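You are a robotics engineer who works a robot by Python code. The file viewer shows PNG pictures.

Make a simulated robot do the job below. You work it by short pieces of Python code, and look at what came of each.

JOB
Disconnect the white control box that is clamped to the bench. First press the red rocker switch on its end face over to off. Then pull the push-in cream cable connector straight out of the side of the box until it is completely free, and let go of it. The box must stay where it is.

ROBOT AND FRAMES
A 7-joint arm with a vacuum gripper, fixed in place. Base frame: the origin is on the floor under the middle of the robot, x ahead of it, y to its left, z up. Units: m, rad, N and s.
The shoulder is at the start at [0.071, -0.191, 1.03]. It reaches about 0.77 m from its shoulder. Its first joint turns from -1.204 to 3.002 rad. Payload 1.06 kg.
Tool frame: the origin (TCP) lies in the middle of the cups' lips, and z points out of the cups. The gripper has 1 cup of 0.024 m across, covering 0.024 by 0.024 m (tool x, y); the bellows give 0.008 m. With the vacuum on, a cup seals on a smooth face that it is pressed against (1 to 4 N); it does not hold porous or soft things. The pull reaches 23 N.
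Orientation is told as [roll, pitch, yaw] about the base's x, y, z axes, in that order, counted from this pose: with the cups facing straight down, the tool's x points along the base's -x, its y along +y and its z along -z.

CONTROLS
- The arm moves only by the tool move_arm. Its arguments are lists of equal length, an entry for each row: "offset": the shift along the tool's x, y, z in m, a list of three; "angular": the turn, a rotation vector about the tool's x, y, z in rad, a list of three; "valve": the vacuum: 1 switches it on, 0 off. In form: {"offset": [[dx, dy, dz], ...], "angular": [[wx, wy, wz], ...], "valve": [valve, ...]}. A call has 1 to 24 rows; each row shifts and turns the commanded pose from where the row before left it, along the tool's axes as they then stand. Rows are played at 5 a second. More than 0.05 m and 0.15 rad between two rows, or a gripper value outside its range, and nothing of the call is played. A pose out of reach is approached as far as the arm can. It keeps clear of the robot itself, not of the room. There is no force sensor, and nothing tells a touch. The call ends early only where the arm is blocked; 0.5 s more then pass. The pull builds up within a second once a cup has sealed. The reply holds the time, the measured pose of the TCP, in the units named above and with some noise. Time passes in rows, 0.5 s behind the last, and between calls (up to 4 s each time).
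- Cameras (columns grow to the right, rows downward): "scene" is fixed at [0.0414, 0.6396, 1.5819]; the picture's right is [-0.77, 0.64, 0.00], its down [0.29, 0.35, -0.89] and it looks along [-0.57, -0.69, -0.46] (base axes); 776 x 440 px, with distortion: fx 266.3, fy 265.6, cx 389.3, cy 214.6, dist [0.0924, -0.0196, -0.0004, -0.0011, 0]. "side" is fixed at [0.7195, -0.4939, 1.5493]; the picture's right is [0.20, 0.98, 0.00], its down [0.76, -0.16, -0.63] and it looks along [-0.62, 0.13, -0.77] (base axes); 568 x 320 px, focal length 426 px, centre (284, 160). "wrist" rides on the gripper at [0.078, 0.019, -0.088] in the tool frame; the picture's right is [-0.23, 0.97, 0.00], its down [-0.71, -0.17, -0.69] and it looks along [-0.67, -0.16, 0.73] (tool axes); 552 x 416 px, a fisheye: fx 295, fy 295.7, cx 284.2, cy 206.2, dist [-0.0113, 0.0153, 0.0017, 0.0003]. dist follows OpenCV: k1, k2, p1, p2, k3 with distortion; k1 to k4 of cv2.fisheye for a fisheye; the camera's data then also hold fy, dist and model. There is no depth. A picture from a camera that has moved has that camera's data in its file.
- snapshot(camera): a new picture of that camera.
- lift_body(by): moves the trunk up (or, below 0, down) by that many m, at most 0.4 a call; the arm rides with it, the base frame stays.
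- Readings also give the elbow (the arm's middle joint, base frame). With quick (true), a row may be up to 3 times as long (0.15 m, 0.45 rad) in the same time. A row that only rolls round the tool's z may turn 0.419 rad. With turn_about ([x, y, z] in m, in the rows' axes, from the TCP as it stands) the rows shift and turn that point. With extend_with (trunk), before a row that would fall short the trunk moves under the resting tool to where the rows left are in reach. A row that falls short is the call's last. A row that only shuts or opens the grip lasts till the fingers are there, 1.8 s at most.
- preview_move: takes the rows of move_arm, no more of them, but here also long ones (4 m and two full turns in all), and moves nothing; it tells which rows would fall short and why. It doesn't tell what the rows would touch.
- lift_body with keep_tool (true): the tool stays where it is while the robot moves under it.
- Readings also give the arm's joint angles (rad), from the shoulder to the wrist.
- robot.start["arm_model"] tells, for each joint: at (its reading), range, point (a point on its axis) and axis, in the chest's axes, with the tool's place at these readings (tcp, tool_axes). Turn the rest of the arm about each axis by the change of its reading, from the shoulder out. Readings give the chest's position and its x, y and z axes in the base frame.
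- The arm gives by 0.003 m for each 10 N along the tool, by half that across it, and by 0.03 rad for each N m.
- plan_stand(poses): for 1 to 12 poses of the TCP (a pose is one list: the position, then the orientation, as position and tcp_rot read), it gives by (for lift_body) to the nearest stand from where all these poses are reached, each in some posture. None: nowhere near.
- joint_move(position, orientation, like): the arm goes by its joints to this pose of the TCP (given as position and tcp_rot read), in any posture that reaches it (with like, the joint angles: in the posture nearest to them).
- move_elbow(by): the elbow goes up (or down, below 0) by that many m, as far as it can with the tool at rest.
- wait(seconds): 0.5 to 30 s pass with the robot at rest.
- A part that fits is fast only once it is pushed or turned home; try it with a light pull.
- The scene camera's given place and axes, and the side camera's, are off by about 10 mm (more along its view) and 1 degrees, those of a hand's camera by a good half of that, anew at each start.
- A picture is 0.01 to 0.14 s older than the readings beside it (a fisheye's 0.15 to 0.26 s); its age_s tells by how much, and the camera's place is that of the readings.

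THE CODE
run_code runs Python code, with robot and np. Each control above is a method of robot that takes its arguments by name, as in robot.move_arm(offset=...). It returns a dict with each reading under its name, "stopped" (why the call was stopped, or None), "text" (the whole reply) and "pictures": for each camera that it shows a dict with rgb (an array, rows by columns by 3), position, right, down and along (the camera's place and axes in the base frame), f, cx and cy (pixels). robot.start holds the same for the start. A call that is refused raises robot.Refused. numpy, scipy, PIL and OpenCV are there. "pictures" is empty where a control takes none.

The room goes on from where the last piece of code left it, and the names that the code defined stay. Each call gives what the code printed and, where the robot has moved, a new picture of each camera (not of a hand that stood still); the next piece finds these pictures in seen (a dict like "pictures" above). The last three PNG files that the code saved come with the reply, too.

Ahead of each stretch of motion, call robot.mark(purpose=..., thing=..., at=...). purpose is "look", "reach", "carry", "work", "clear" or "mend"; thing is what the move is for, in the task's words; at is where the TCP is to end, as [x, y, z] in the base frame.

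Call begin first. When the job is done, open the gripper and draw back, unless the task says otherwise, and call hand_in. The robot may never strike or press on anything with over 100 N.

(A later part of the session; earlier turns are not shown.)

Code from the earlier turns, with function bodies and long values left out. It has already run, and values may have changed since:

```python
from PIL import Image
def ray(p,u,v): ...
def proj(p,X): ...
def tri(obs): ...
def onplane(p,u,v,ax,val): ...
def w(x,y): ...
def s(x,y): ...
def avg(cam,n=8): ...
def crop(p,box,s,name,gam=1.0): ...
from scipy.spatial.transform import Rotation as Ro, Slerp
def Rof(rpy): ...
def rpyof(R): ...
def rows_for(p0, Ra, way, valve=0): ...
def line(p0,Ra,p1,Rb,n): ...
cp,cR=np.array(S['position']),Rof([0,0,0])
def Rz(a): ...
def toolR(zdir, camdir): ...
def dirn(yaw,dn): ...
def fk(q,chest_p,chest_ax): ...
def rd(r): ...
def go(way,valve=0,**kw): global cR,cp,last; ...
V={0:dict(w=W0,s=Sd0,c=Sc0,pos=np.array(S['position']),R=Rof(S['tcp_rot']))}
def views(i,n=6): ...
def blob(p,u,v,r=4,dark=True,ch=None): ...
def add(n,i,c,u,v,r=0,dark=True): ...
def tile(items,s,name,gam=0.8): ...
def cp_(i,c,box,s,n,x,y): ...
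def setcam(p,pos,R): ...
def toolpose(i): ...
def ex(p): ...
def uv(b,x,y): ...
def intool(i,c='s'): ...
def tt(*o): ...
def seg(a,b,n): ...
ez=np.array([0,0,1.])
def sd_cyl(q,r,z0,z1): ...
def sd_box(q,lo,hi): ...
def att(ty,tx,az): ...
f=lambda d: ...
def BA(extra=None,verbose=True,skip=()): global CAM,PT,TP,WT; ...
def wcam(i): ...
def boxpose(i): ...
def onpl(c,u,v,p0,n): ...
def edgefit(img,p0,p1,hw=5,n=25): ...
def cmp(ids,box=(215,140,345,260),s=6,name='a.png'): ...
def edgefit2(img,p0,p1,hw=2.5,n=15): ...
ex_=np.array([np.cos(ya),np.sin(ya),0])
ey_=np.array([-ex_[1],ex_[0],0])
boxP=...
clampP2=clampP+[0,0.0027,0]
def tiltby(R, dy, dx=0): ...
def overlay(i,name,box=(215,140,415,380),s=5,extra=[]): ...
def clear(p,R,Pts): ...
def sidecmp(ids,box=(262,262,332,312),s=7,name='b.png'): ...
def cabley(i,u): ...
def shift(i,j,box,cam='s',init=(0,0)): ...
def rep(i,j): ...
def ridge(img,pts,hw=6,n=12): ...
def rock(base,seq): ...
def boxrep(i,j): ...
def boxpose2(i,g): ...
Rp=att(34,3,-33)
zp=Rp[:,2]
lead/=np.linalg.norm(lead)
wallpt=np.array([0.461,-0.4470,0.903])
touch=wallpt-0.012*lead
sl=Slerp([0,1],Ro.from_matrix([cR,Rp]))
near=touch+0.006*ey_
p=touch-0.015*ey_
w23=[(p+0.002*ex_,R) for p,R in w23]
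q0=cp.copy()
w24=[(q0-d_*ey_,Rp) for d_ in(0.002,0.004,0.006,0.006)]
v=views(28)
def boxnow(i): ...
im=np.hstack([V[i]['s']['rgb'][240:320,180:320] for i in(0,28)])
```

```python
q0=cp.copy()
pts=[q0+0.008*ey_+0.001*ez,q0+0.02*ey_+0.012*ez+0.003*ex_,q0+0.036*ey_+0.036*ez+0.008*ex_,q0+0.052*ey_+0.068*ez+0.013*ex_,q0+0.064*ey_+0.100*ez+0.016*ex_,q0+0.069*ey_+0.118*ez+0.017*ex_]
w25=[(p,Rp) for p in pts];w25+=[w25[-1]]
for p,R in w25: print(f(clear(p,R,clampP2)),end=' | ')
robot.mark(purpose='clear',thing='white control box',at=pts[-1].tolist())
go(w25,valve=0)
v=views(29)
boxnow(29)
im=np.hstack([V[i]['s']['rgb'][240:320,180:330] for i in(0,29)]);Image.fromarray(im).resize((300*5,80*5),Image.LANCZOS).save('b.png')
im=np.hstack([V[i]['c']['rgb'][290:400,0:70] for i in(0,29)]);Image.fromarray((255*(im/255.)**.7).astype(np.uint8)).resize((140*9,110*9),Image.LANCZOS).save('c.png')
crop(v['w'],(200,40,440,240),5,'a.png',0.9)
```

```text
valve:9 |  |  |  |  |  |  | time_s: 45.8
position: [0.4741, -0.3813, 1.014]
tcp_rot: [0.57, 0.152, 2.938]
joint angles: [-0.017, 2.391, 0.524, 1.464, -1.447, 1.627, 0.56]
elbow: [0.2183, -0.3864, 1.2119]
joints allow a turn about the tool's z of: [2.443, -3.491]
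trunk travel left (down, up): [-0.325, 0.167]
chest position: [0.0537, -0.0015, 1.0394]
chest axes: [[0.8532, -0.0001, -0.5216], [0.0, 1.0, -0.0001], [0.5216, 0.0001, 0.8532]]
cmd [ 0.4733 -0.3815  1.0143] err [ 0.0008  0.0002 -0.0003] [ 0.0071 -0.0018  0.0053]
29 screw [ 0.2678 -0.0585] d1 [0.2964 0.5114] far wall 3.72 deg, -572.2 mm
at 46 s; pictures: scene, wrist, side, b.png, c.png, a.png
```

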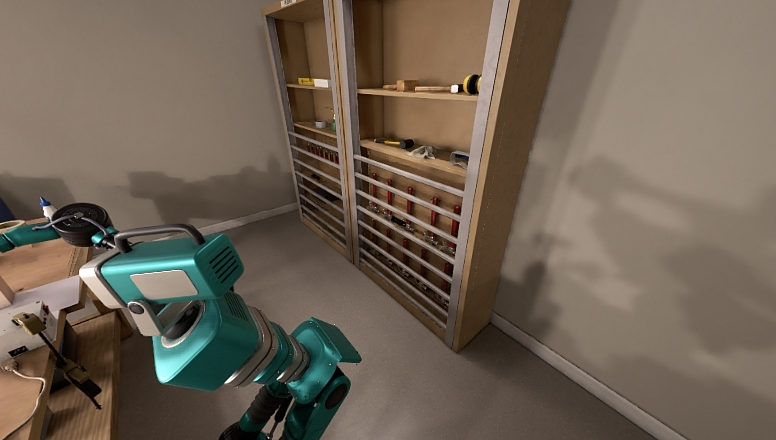

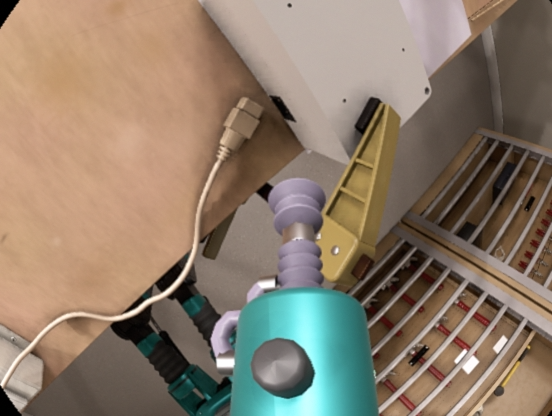

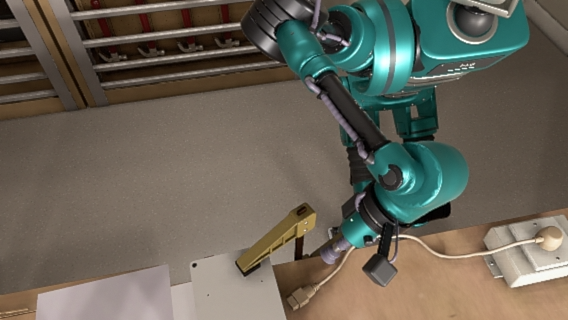

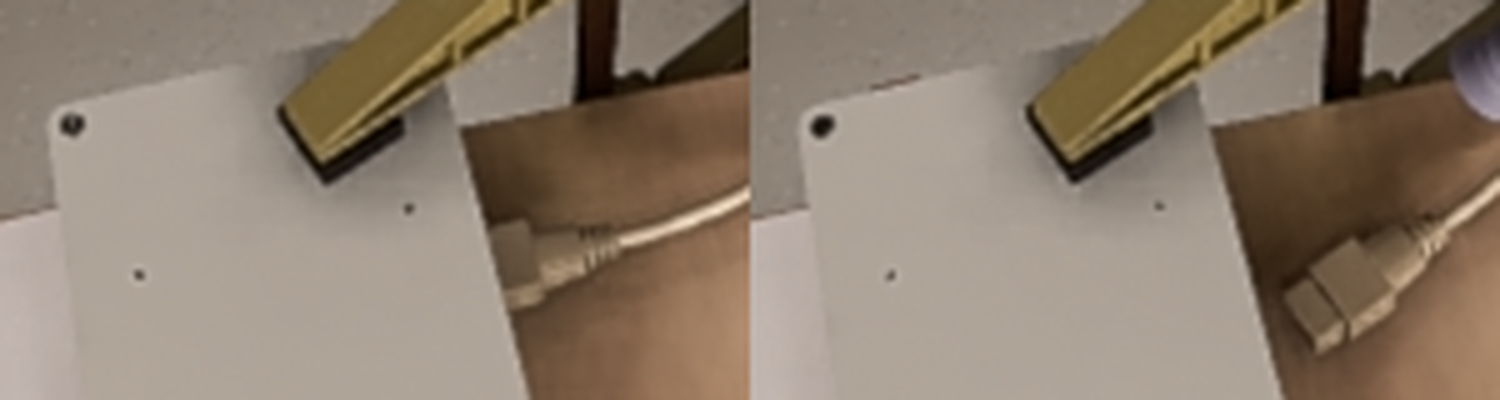

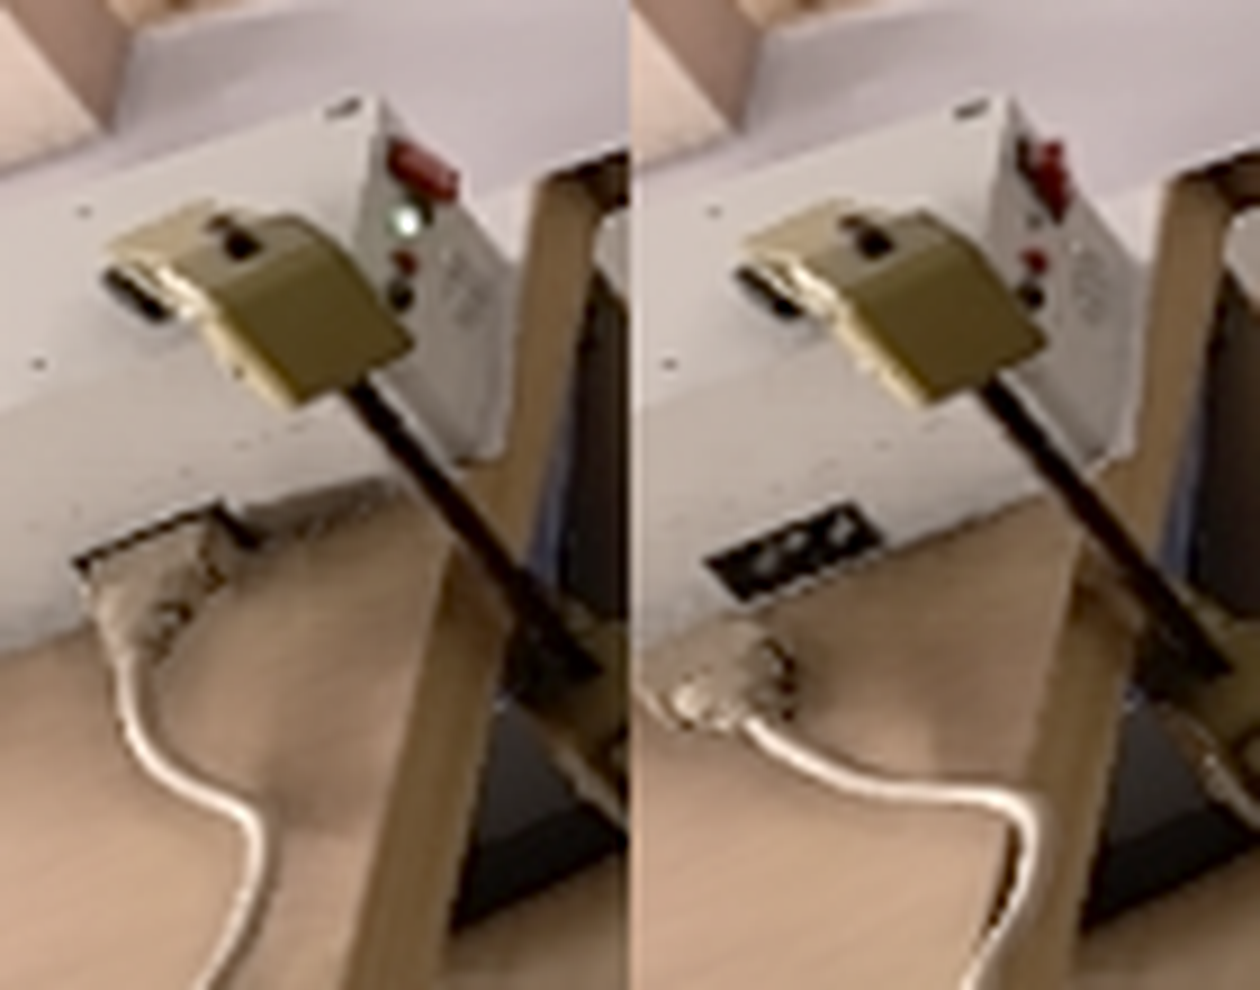

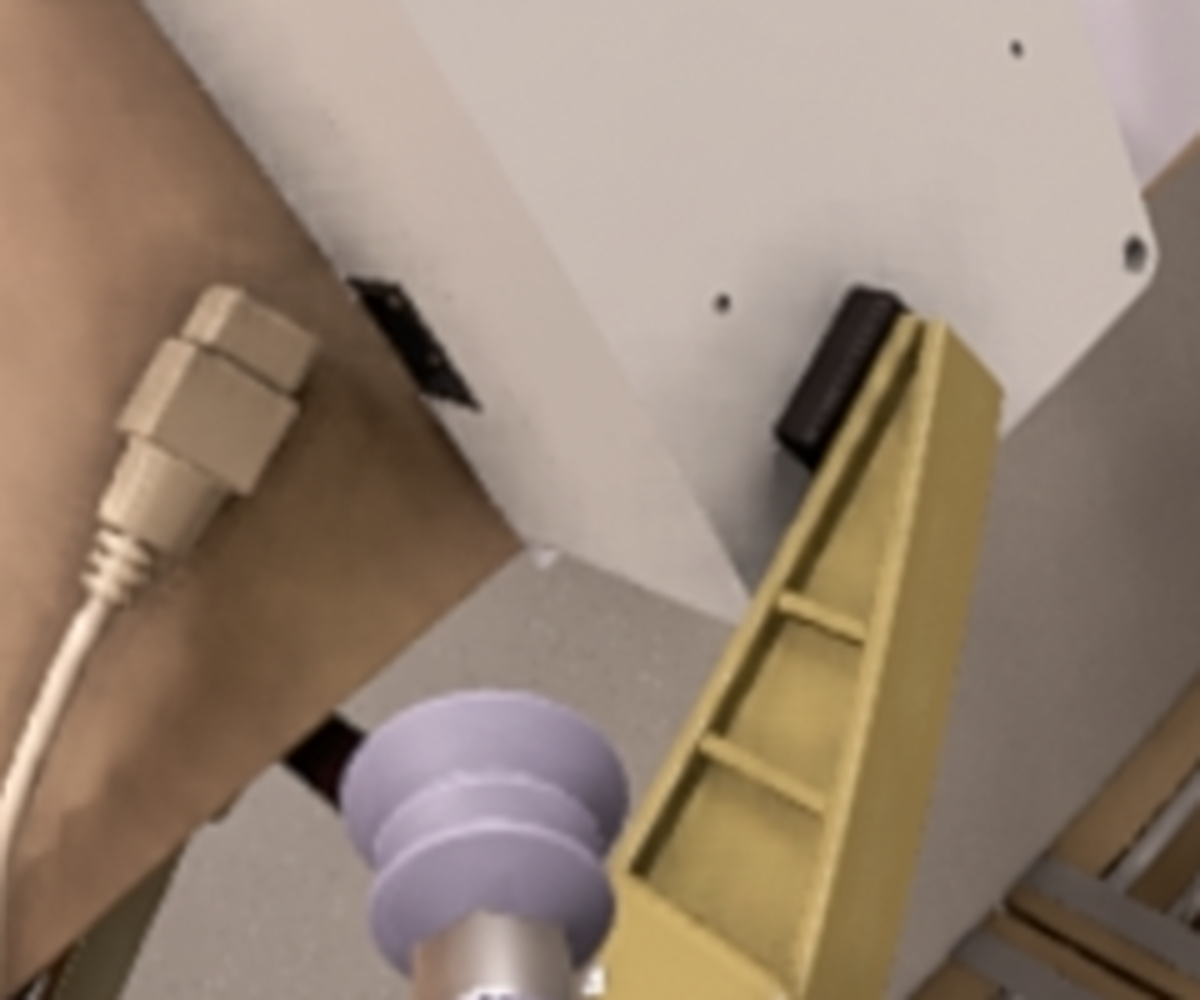

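Request:
hand_in()

```text
Handed in.
```

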